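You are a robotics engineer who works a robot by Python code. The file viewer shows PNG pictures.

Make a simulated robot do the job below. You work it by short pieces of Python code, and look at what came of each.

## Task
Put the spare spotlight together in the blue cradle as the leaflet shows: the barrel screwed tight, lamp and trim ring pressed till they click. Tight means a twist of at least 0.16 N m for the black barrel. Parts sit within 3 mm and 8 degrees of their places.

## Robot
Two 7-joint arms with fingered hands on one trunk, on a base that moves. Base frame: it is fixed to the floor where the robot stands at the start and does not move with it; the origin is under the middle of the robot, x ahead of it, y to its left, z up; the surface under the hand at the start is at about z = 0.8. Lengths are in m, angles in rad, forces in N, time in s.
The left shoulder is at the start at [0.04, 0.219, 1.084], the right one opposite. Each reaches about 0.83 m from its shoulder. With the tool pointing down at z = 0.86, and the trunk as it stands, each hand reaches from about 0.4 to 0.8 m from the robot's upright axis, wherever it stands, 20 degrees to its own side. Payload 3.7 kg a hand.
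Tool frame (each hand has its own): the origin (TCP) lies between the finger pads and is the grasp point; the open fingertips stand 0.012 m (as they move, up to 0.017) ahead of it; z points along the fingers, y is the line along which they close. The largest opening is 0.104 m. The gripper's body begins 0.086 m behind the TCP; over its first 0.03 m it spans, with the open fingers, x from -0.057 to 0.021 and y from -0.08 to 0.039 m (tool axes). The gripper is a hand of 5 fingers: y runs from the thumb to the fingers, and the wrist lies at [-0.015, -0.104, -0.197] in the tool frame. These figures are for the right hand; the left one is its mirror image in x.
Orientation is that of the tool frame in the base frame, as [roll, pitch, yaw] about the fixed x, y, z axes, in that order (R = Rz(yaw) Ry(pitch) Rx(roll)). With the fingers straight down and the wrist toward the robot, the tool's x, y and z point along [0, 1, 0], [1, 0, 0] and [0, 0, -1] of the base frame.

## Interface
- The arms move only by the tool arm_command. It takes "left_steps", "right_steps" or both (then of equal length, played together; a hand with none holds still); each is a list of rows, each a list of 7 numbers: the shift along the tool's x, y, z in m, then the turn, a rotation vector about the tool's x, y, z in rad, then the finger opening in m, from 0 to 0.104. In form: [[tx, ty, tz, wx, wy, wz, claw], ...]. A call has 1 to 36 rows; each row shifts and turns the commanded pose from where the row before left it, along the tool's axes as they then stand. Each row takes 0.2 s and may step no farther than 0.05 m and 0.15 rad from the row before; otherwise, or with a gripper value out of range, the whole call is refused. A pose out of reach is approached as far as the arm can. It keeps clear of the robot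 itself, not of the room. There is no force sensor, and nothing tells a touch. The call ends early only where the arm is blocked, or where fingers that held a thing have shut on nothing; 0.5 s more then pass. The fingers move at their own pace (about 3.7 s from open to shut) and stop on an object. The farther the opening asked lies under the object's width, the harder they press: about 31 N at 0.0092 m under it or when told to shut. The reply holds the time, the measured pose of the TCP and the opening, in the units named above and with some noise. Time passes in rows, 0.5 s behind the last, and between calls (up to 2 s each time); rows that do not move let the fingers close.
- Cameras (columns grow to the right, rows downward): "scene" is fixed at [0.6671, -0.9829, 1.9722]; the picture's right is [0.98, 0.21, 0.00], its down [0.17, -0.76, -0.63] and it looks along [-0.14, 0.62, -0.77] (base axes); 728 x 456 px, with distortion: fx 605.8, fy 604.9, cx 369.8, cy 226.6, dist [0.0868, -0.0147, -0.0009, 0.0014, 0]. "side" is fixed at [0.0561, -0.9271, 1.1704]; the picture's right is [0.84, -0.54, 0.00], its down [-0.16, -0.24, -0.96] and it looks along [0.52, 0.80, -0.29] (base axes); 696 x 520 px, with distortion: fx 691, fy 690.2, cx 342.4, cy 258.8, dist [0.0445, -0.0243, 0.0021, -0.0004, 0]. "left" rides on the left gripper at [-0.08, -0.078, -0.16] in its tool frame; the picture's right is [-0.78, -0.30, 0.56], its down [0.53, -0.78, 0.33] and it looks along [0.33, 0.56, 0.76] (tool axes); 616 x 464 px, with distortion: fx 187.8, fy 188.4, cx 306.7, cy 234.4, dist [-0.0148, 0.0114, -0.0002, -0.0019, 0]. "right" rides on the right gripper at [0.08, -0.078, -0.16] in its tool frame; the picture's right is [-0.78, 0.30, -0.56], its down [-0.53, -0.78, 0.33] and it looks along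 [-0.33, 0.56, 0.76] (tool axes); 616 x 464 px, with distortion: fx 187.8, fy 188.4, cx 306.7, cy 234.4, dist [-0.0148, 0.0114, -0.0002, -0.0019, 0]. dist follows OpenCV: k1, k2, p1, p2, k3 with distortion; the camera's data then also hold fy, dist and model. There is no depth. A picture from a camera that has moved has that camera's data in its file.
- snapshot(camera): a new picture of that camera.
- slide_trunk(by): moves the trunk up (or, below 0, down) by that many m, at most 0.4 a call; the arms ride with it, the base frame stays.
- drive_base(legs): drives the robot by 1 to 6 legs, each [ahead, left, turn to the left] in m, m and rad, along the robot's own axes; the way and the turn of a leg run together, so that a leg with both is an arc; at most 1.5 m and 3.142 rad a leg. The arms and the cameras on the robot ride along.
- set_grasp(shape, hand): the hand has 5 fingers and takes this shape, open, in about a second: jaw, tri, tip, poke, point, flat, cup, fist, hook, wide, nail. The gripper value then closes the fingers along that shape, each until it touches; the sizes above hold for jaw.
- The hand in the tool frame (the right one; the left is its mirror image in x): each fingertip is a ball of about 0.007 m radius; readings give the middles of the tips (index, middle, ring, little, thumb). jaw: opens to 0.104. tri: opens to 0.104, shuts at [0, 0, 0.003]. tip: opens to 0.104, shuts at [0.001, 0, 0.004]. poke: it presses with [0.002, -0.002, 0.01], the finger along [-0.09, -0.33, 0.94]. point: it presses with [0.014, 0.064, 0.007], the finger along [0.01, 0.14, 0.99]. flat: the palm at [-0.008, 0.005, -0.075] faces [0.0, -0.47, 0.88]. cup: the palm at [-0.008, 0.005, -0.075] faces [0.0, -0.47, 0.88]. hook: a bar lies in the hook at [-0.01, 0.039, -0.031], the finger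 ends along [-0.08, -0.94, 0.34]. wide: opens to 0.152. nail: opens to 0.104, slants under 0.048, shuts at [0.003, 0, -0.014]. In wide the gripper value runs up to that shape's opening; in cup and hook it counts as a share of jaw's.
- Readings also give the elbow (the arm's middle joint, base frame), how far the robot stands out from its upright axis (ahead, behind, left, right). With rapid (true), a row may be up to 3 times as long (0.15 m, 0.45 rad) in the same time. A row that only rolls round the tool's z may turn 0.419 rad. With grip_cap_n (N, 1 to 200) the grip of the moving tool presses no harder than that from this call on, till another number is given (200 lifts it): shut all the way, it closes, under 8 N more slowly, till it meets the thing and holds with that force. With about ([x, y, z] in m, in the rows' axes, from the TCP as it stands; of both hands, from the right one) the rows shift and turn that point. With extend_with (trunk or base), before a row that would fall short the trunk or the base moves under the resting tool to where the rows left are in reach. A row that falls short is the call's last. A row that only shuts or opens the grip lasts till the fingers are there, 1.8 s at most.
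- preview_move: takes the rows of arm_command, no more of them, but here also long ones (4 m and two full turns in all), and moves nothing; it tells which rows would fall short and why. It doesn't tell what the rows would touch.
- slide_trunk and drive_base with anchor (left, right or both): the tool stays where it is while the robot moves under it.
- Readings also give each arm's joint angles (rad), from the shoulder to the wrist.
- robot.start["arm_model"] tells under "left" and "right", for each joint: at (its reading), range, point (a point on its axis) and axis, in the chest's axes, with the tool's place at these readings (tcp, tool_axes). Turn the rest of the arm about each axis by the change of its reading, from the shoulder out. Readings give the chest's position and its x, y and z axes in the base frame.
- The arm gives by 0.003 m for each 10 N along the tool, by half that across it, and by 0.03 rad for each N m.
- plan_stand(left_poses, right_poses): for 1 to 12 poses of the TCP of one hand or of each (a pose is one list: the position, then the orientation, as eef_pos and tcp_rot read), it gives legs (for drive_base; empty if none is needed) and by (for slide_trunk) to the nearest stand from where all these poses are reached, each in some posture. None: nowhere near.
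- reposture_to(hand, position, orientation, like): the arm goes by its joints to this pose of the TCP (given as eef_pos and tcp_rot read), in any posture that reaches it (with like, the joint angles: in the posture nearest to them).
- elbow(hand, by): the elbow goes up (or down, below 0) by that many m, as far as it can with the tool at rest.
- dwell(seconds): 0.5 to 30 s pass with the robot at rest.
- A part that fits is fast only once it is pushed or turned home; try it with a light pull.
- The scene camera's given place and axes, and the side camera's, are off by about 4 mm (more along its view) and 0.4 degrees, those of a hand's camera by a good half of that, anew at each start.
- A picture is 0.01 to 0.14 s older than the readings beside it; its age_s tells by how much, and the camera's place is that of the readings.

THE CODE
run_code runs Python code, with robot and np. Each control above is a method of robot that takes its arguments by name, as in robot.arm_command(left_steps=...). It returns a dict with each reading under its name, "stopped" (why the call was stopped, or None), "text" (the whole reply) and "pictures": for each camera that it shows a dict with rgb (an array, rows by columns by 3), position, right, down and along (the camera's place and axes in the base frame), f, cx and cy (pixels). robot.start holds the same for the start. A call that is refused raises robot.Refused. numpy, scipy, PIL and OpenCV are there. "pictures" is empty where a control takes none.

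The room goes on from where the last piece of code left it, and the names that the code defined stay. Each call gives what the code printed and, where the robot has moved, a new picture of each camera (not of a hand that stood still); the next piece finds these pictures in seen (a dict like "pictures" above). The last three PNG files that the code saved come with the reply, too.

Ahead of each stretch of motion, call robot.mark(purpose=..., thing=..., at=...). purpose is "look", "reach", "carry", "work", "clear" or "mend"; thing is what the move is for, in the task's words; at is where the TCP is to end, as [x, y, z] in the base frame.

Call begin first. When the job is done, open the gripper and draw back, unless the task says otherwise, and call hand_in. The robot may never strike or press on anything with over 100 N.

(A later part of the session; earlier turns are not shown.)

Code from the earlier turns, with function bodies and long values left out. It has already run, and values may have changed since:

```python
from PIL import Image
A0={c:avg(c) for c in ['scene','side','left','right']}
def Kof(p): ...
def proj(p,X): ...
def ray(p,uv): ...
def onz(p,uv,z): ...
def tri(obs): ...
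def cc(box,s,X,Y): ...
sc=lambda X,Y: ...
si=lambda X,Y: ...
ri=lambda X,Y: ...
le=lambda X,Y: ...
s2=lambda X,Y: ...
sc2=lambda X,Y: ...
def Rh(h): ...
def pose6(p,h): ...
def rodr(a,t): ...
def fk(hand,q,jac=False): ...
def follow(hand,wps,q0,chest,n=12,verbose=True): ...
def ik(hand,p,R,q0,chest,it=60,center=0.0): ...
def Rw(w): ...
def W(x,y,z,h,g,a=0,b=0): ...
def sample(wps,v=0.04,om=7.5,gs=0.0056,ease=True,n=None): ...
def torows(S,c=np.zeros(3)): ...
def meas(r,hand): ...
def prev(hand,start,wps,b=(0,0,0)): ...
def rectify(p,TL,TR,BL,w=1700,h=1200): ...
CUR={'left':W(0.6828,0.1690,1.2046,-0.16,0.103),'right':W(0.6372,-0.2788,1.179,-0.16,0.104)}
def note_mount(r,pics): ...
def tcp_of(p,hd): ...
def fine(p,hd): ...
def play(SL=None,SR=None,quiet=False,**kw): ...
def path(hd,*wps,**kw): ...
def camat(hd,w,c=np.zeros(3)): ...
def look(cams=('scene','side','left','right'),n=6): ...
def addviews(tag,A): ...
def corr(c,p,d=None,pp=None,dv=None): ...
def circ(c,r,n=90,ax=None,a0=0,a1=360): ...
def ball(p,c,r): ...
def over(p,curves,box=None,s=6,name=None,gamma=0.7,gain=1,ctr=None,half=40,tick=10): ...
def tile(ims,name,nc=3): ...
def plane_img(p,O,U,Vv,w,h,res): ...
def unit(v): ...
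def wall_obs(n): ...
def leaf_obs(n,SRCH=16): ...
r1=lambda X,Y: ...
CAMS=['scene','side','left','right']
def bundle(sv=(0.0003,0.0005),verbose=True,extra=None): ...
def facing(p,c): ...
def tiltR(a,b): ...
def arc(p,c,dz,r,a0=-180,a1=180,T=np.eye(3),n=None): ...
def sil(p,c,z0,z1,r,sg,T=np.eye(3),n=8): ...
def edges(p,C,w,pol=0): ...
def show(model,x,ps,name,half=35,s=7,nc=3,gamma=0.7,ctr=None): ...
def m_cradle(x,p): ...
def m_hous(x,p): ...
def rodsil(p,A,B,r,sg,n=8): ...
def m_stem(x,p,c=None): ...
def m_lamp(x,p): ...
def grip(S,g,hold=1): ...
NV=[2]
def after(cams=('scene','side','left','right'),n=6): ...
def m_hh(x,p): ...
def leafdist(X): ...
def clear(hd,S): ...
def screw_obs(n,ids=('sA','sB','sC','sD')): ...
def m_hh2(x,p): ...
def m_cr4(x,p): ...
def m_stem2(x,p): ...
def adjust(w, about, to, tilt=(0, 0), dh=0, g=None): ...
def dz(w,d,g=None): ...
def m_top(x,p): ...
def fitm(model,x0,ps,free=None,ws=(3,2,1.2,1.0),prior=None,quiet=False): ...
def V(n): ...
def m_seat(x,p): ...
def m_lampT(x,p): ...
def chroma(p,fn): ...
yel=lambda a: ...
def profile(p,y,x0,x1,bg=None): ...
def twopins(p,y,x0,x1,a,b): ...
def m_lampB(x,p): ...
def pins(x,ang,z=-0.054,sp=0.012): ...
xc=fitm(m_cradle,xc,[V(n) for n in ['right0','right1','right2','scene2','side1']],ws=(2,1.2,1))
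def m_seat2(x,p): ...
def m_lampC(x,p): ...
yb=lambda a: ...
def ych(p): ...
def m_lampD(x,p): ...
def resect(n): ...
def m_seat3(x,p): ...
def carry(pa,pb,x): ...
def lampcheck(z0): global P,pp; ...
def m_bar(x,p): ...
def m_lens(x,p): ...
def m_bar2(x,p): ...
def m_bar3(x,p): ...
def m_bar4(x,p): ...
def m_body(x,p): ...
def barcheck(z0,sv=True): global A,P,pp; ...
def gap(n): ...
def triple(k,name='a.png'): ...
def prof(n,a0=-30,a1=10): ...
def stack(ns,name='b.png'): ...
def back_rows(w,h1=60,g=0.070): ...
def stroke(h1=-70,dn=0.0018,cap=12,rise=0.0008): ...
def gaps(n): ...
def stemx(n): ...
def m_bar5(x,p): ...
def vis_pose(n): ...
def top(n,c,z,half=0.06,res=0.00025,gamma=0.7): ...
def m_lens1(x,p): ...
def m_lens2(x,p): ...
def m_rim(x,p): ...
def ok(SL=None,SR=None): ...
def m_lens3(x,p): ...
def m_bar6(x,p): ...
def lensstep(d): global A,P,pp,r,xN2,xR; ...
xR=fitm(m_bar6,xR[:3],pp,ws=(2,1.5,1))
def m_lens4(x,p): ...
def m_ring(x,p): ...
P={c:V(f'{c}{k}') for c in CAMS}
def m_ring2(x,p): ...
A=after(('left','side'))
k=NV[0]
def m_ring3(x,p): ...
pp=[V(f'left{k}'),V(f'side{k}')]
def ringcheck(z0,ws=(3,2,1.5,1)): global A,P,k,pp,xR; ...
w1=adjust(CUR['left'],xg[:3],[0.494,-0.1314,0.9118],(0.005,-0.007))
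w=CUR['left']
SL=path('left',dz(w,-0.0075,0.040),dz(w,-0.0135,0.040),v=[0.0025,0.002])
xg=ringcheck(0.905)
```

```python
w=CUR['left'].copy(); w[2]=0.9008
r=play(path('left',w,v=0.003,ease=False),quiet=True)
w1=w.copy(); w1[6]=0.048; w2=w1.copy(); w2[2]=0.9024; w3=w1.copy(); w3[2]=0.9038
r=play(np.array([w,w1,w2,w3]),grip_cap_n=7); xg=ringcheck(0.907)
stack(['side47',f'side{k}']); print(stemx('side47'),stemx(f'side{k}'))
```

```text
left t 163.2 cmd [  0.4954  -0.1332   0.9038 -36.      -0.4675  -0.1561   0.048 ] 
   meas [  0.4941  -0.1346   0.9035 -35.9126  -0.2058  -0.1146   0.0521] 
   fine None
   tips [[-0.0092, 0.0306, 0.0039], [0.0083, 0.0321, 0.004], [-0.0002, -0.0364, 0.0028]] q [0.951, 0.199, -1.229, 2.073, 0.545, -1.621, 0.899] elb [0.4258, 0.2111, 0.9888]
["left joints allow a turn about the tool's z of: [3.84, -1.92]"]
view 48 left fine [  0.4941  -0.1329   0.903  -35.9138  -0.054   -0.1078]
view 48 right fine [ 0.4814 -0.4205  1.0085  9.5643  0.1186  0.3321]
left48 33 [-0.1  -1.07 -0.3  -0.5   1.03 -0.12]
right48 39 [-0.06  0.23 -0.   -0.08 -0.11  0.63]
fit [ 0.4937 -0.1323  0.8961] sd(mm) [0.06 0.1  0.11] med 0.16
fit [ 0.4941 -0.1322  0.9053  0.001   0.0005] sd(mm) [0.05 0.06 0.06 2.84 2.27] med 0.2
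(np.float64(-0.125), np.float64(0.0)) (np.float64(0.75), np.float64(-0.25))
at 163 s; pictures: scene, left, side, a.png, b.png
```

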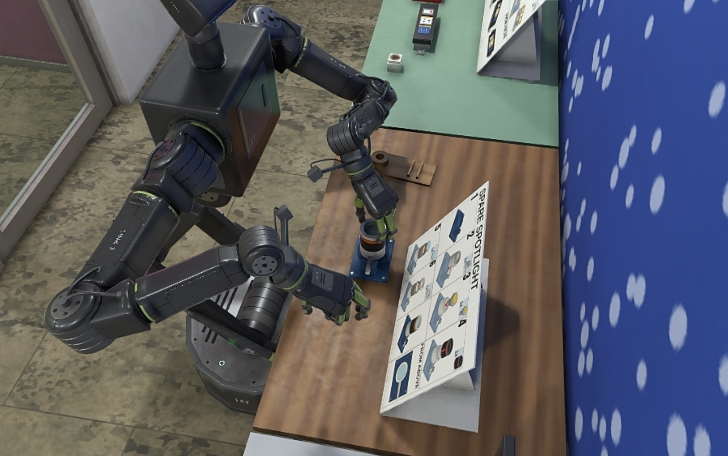

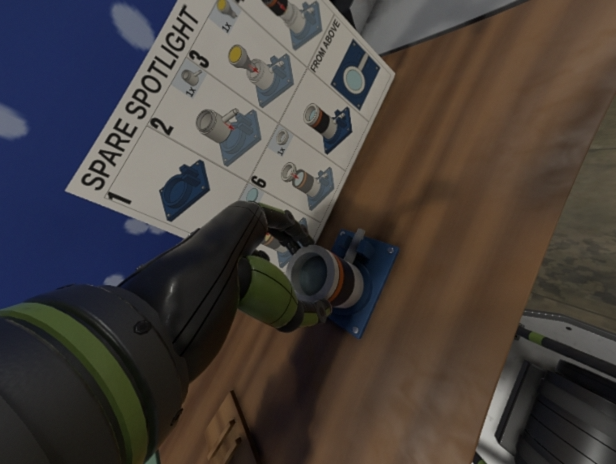

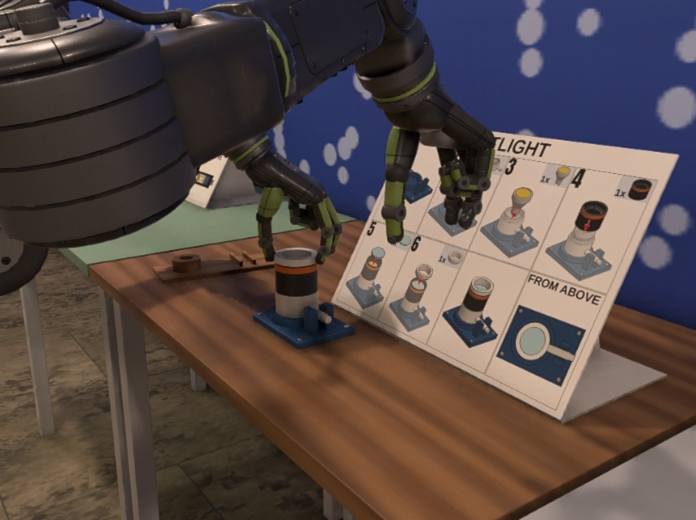

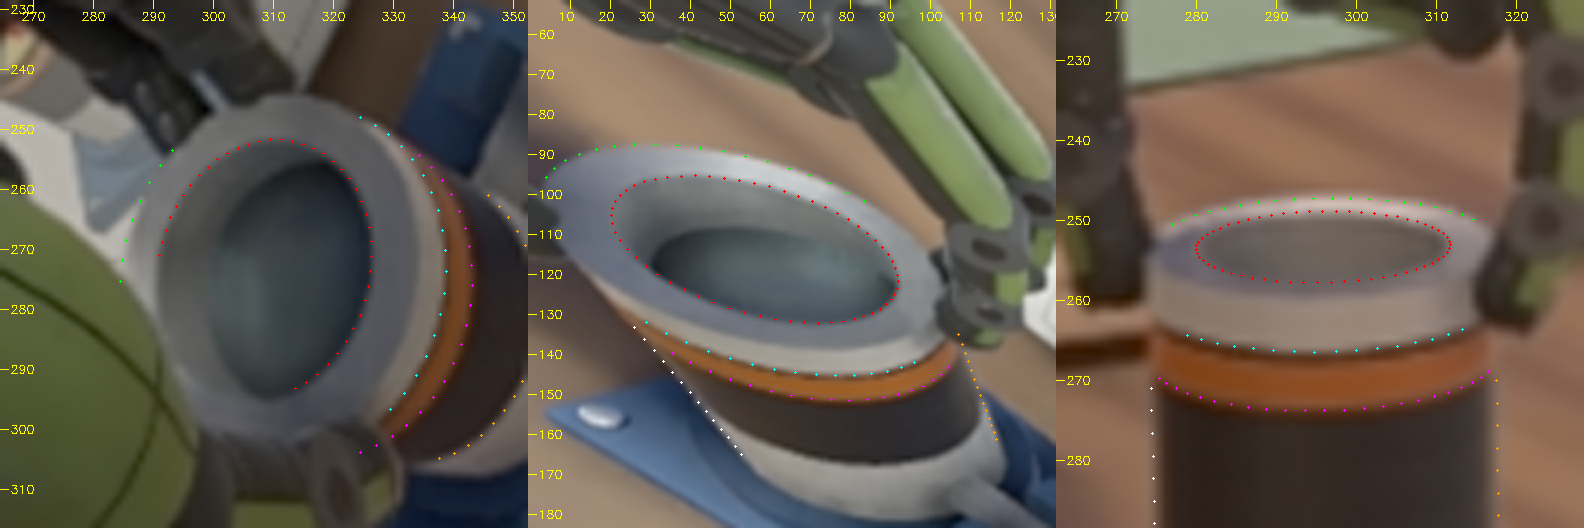

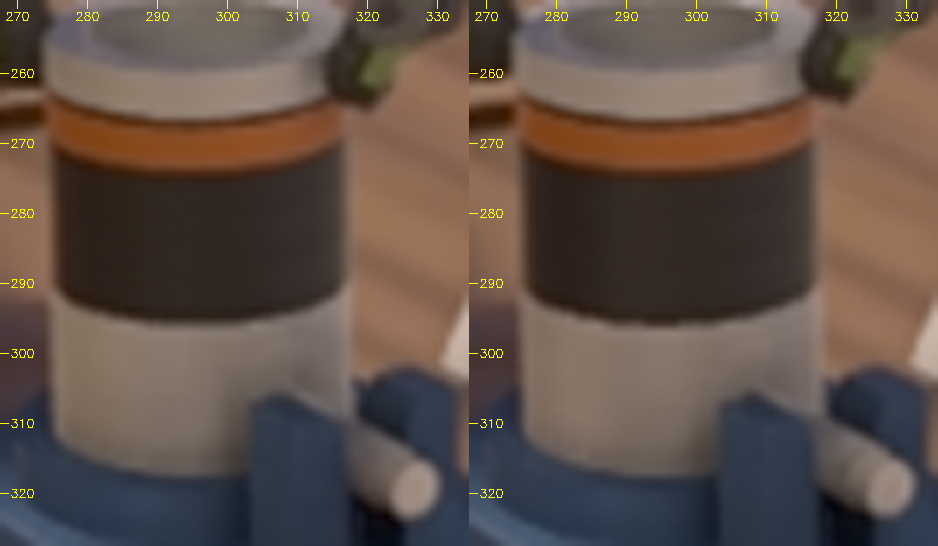

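```python
r=play(path('left',dz(CUR['left'],0.0018),v=0.001,ease=False)); xg=ringcheck(0.907)
stack(['side47',f'side{k}']); print(stemx(f'side{k}'))
```

```text
left t 164.0 cmd [  0.4954  -0.1332   0.9056 -36.      -0.4675  -0.1561   0.048 ] 
   meas [  0.4945  -0.1338   0.9054 -35.9126  -0.2058  -0.1146   0.052 ] 
   fine None
   tips [[-0.0092, 0.0306, 0.0039], [0.0083, 0.0321, 0.004], [-0.0002, -0.0364, 0.0028]] q [0.955, 0.197, -1.225, 2.075, 0.546, -1.628, 0.901] elb [0.427, 0.2145, 0.9875]
["left joints allow a turn about the tool's z of: [3.84, -0.524]"]
view 49 left fine [  0.4946  -0.1351   0.9056 -35.9388  -0.1837  -0.0568]
view 49 right fine [ 0.4814 -0.4204  1.0085  9.5734  0.1147  0.3263]
left49 34 [-0.41  1.   -0.58  0.1   0.68  0.35]
right49 40 [-0.11  0.26 -0.03 -0.15 -0.16  0.6 ]
fit [ 0.4936 -0.1322  0.8982] sd(mm) [0.06 0.1  0.11] med 0.12
fit [ 0.4938 -0.1322  0.9076 -0.0028  0.0002] sd(mm) [0.06 0.06 0.06 2.76 2.29] med 0.19
(np.float64(0.375), np.float64(-1.375))
at 164 s; pictures: scene, side, a.png, b.png
```

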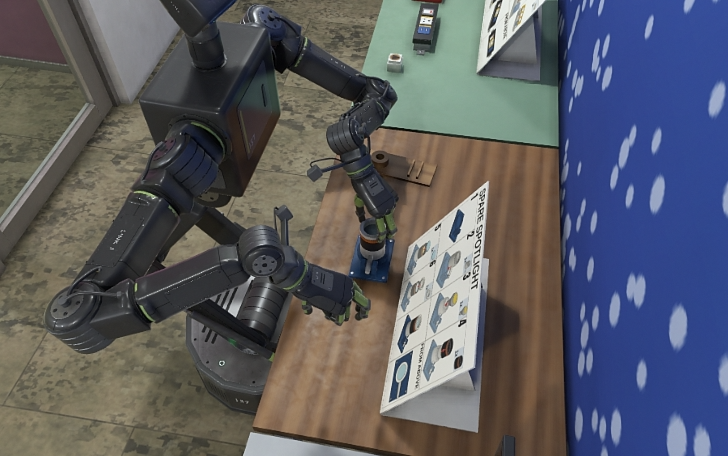

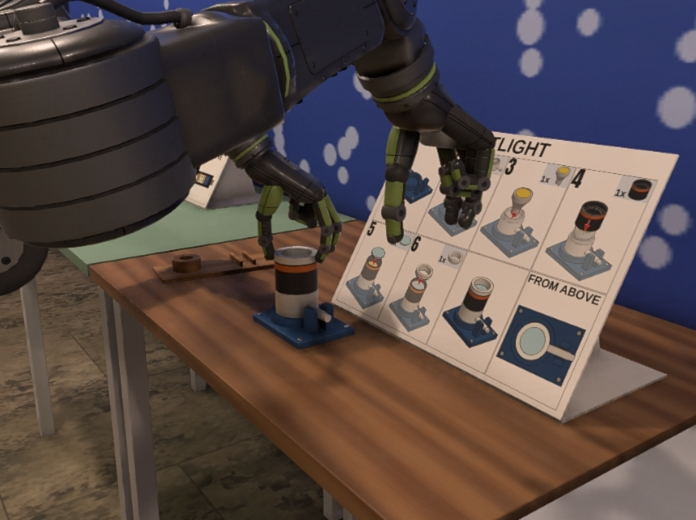

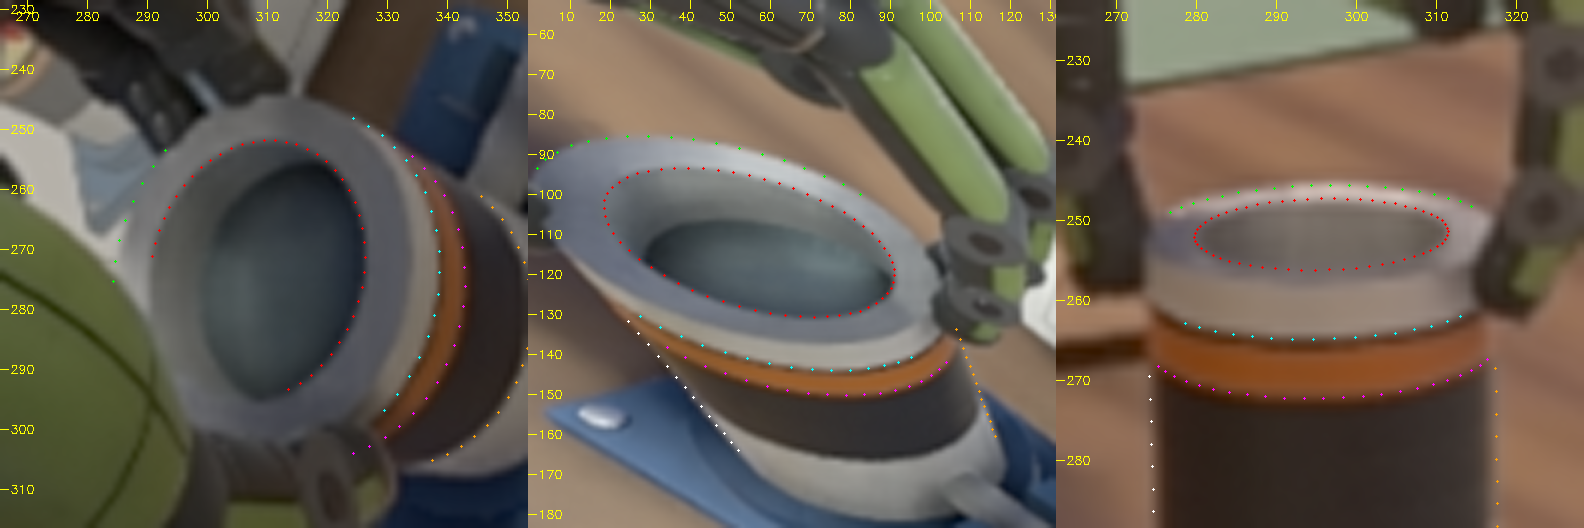

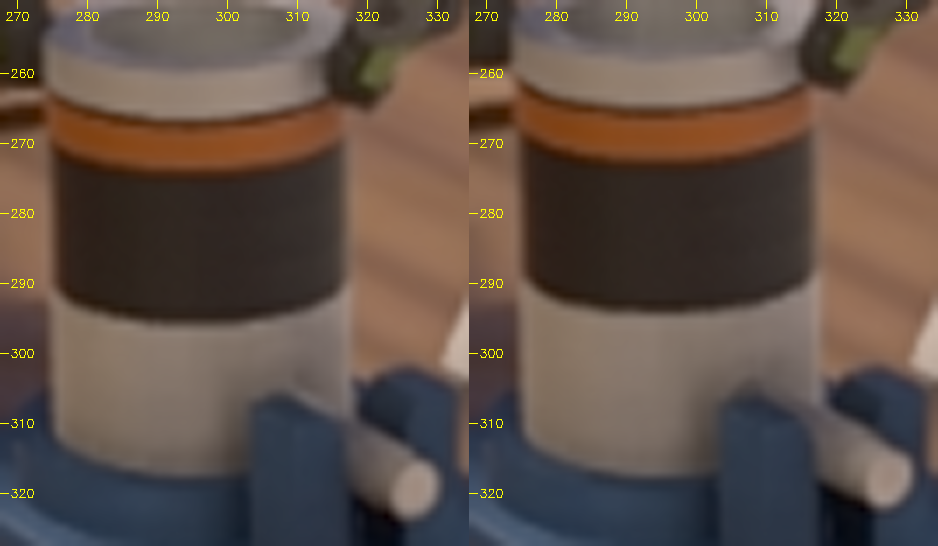

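```python
w=CUR['left'].copy(); w[2]=0.9008; w[0]+=0.0003
r=play(path('left',w,v=0.002,ease=False),quiet=True)
robot.mark(purpose='clear',thing='trim ring',at=[0.51,0.06,1.0])
SL=np.vstack([[w],sample([dz(w,0,0.074),W(0.496,-0.131,0.935,-36,0.08),W(0.502,-0.06,0.98,-40,0.085),W(0.51,0.06,1.0,-45,0.09)],v=[0.014,0.03,0.035])])
ok(SL); clear('left',SL)
r=play(SL); xg=ringcheck(0.905)
x2=np.r_[xR[0],xR[1],0.862,0,0]; xs=fitm(m_stem2,[np.radians(-88),0.027,0.006],[P[c] for c in ('side','right','scene')],ws=(2,1.5,1)); print('stem',np.degrees(xs[0]))
xc=fitm(m_cradle,xc,[V(n) for n in ['right0','right1','right2','scene2','side1']],ws=(2,1.2,1))
tile([over(P[c],[],ctr=[0.495,-0.14,0.86],half=hf,s=s) for c,hf,s in (('side',64,5),('right',80,4),('scene',40,8),('left',64,5))],'a.png',2)
d=np.abs(A['scene']['rgb']-A0['scene']['rgb']).mean(2); Image.fromarray(np.clip(d*4,0,255).astype(np.uint8)).save('b.png')
```

```text
leaflet clearance [0.0598 0.0821 0.0833 0.2638 0.2172 0.159 ]
left t 168.3 cmd [  0.51   0.06   1.   -45.     0.     0.     0.09] 
   meas [  0.508    0.0596   1.0011 -44.8508   0.0913   0.1146   0.0899] 
   fine None
   tips [[-0.009, 0.052, 0.0032], [0.0089, 0.0504, 0.0039], [-0.0008, -0.0531, 0.0028]] q [1.028, 0.813, -0.792, 2.307, 1.203, -1.513, 0.48] elb [0.3668, 0.3896, 1.0567]
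["left joints allow a turn about the tool's z of: [3.665, -2.269]"]
view 50 left fine [  0.5103   0.0582   0.9998 -44.9689   0.1154   0.0027]
view 50 right fine [ 0.481  -0.4203  1.0086  9.5539  0.0968  0.3337]
left50 43 [ 0.33  0.48 -1.    0.29  1.37 -0.43]
right50 40 [-0.12  0.24 -0.06 -0.08 -0.11  0.63]
fit [ 0.4944 -0.1327  0.8958] sd(mm) [0.07 0.09 0.09] med 0.19
fit [ 0.4945 -0.1325  0.9052  0.0009  0.0011] sd(mm) [0.05 0.06 0.05 2.64 1.98] med 0.11
fit [-1.5306  0.0278  0.0057] sd(mm) [2.49 0.23 0.1 ] med 0.17
stem -87.69415534114829
fit [ 0.4944 -0.1321  0.8237  0.0299  0.0379  0.0118] sd(mm) [0.04 0.06 0.07 0.04 0.06 0.14] med 0.1
at 168 s; pictures: scene, left, side, a.png, b.png
```

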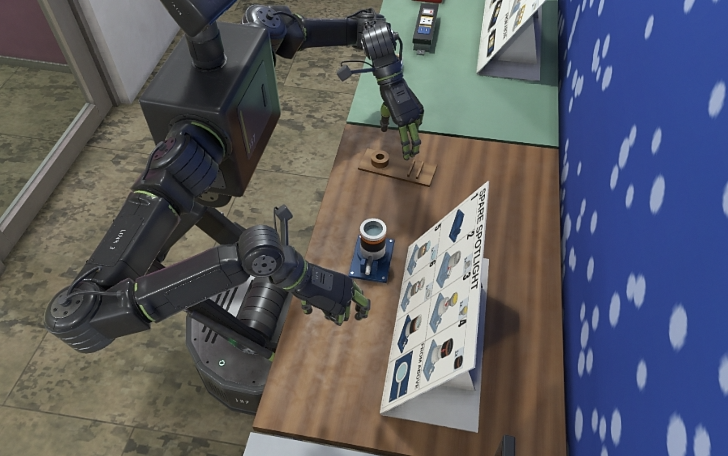

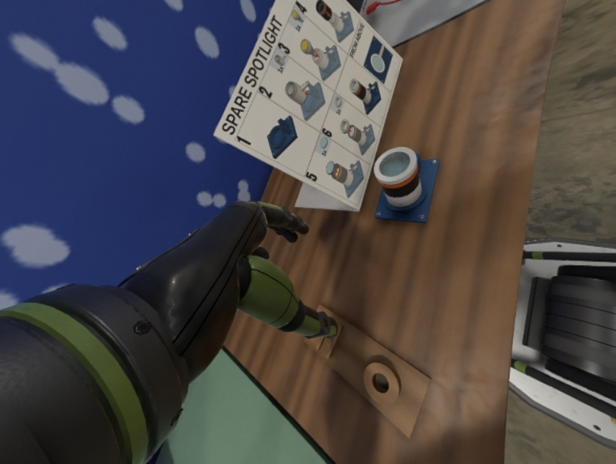

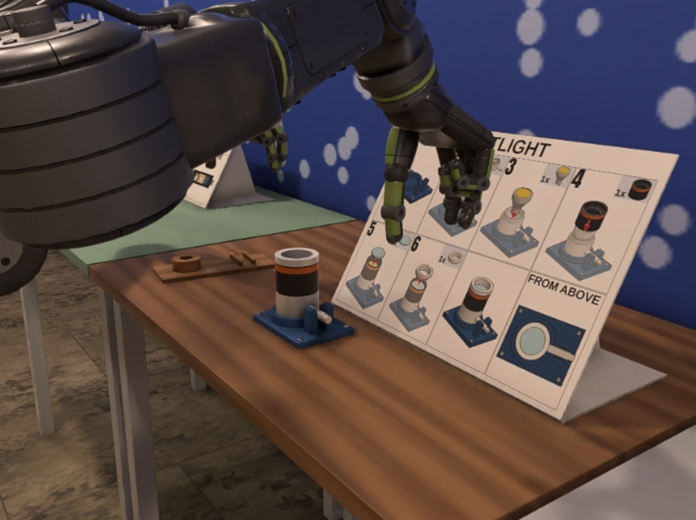

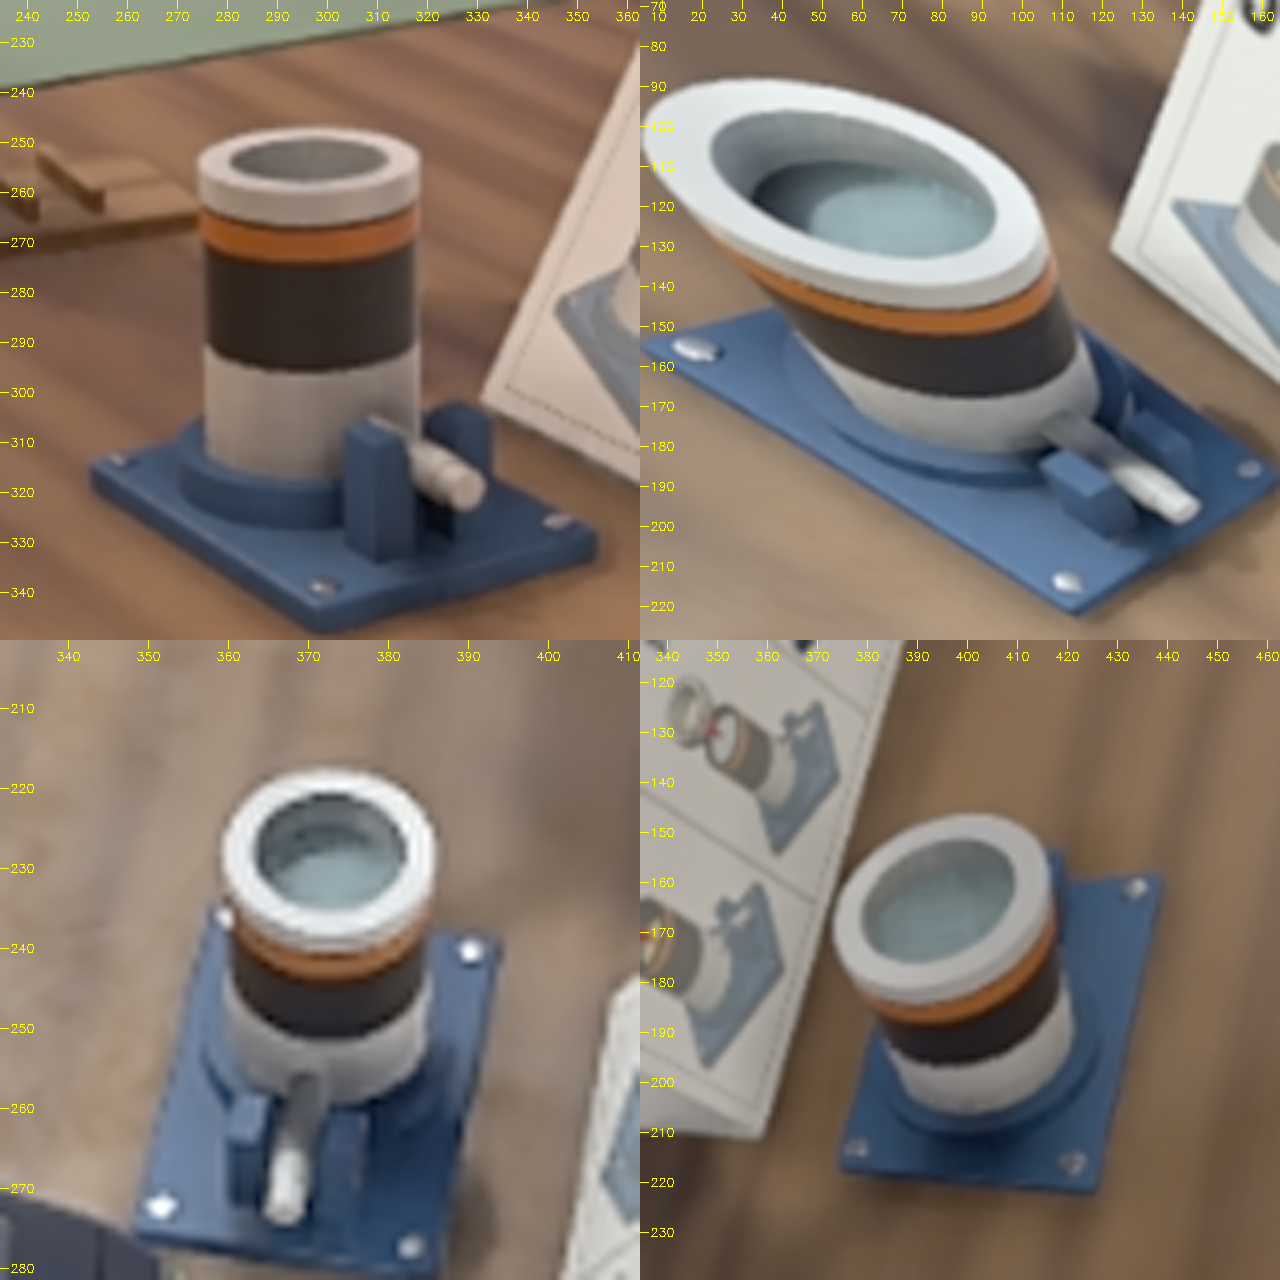

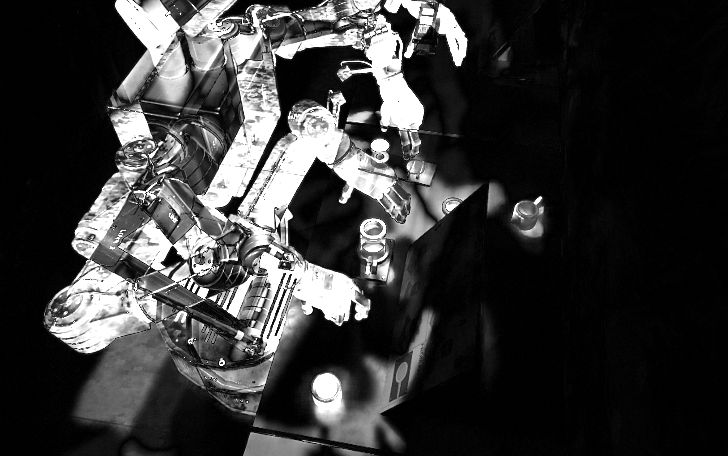

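Request:
hand_in()

```text
Handed in.
```

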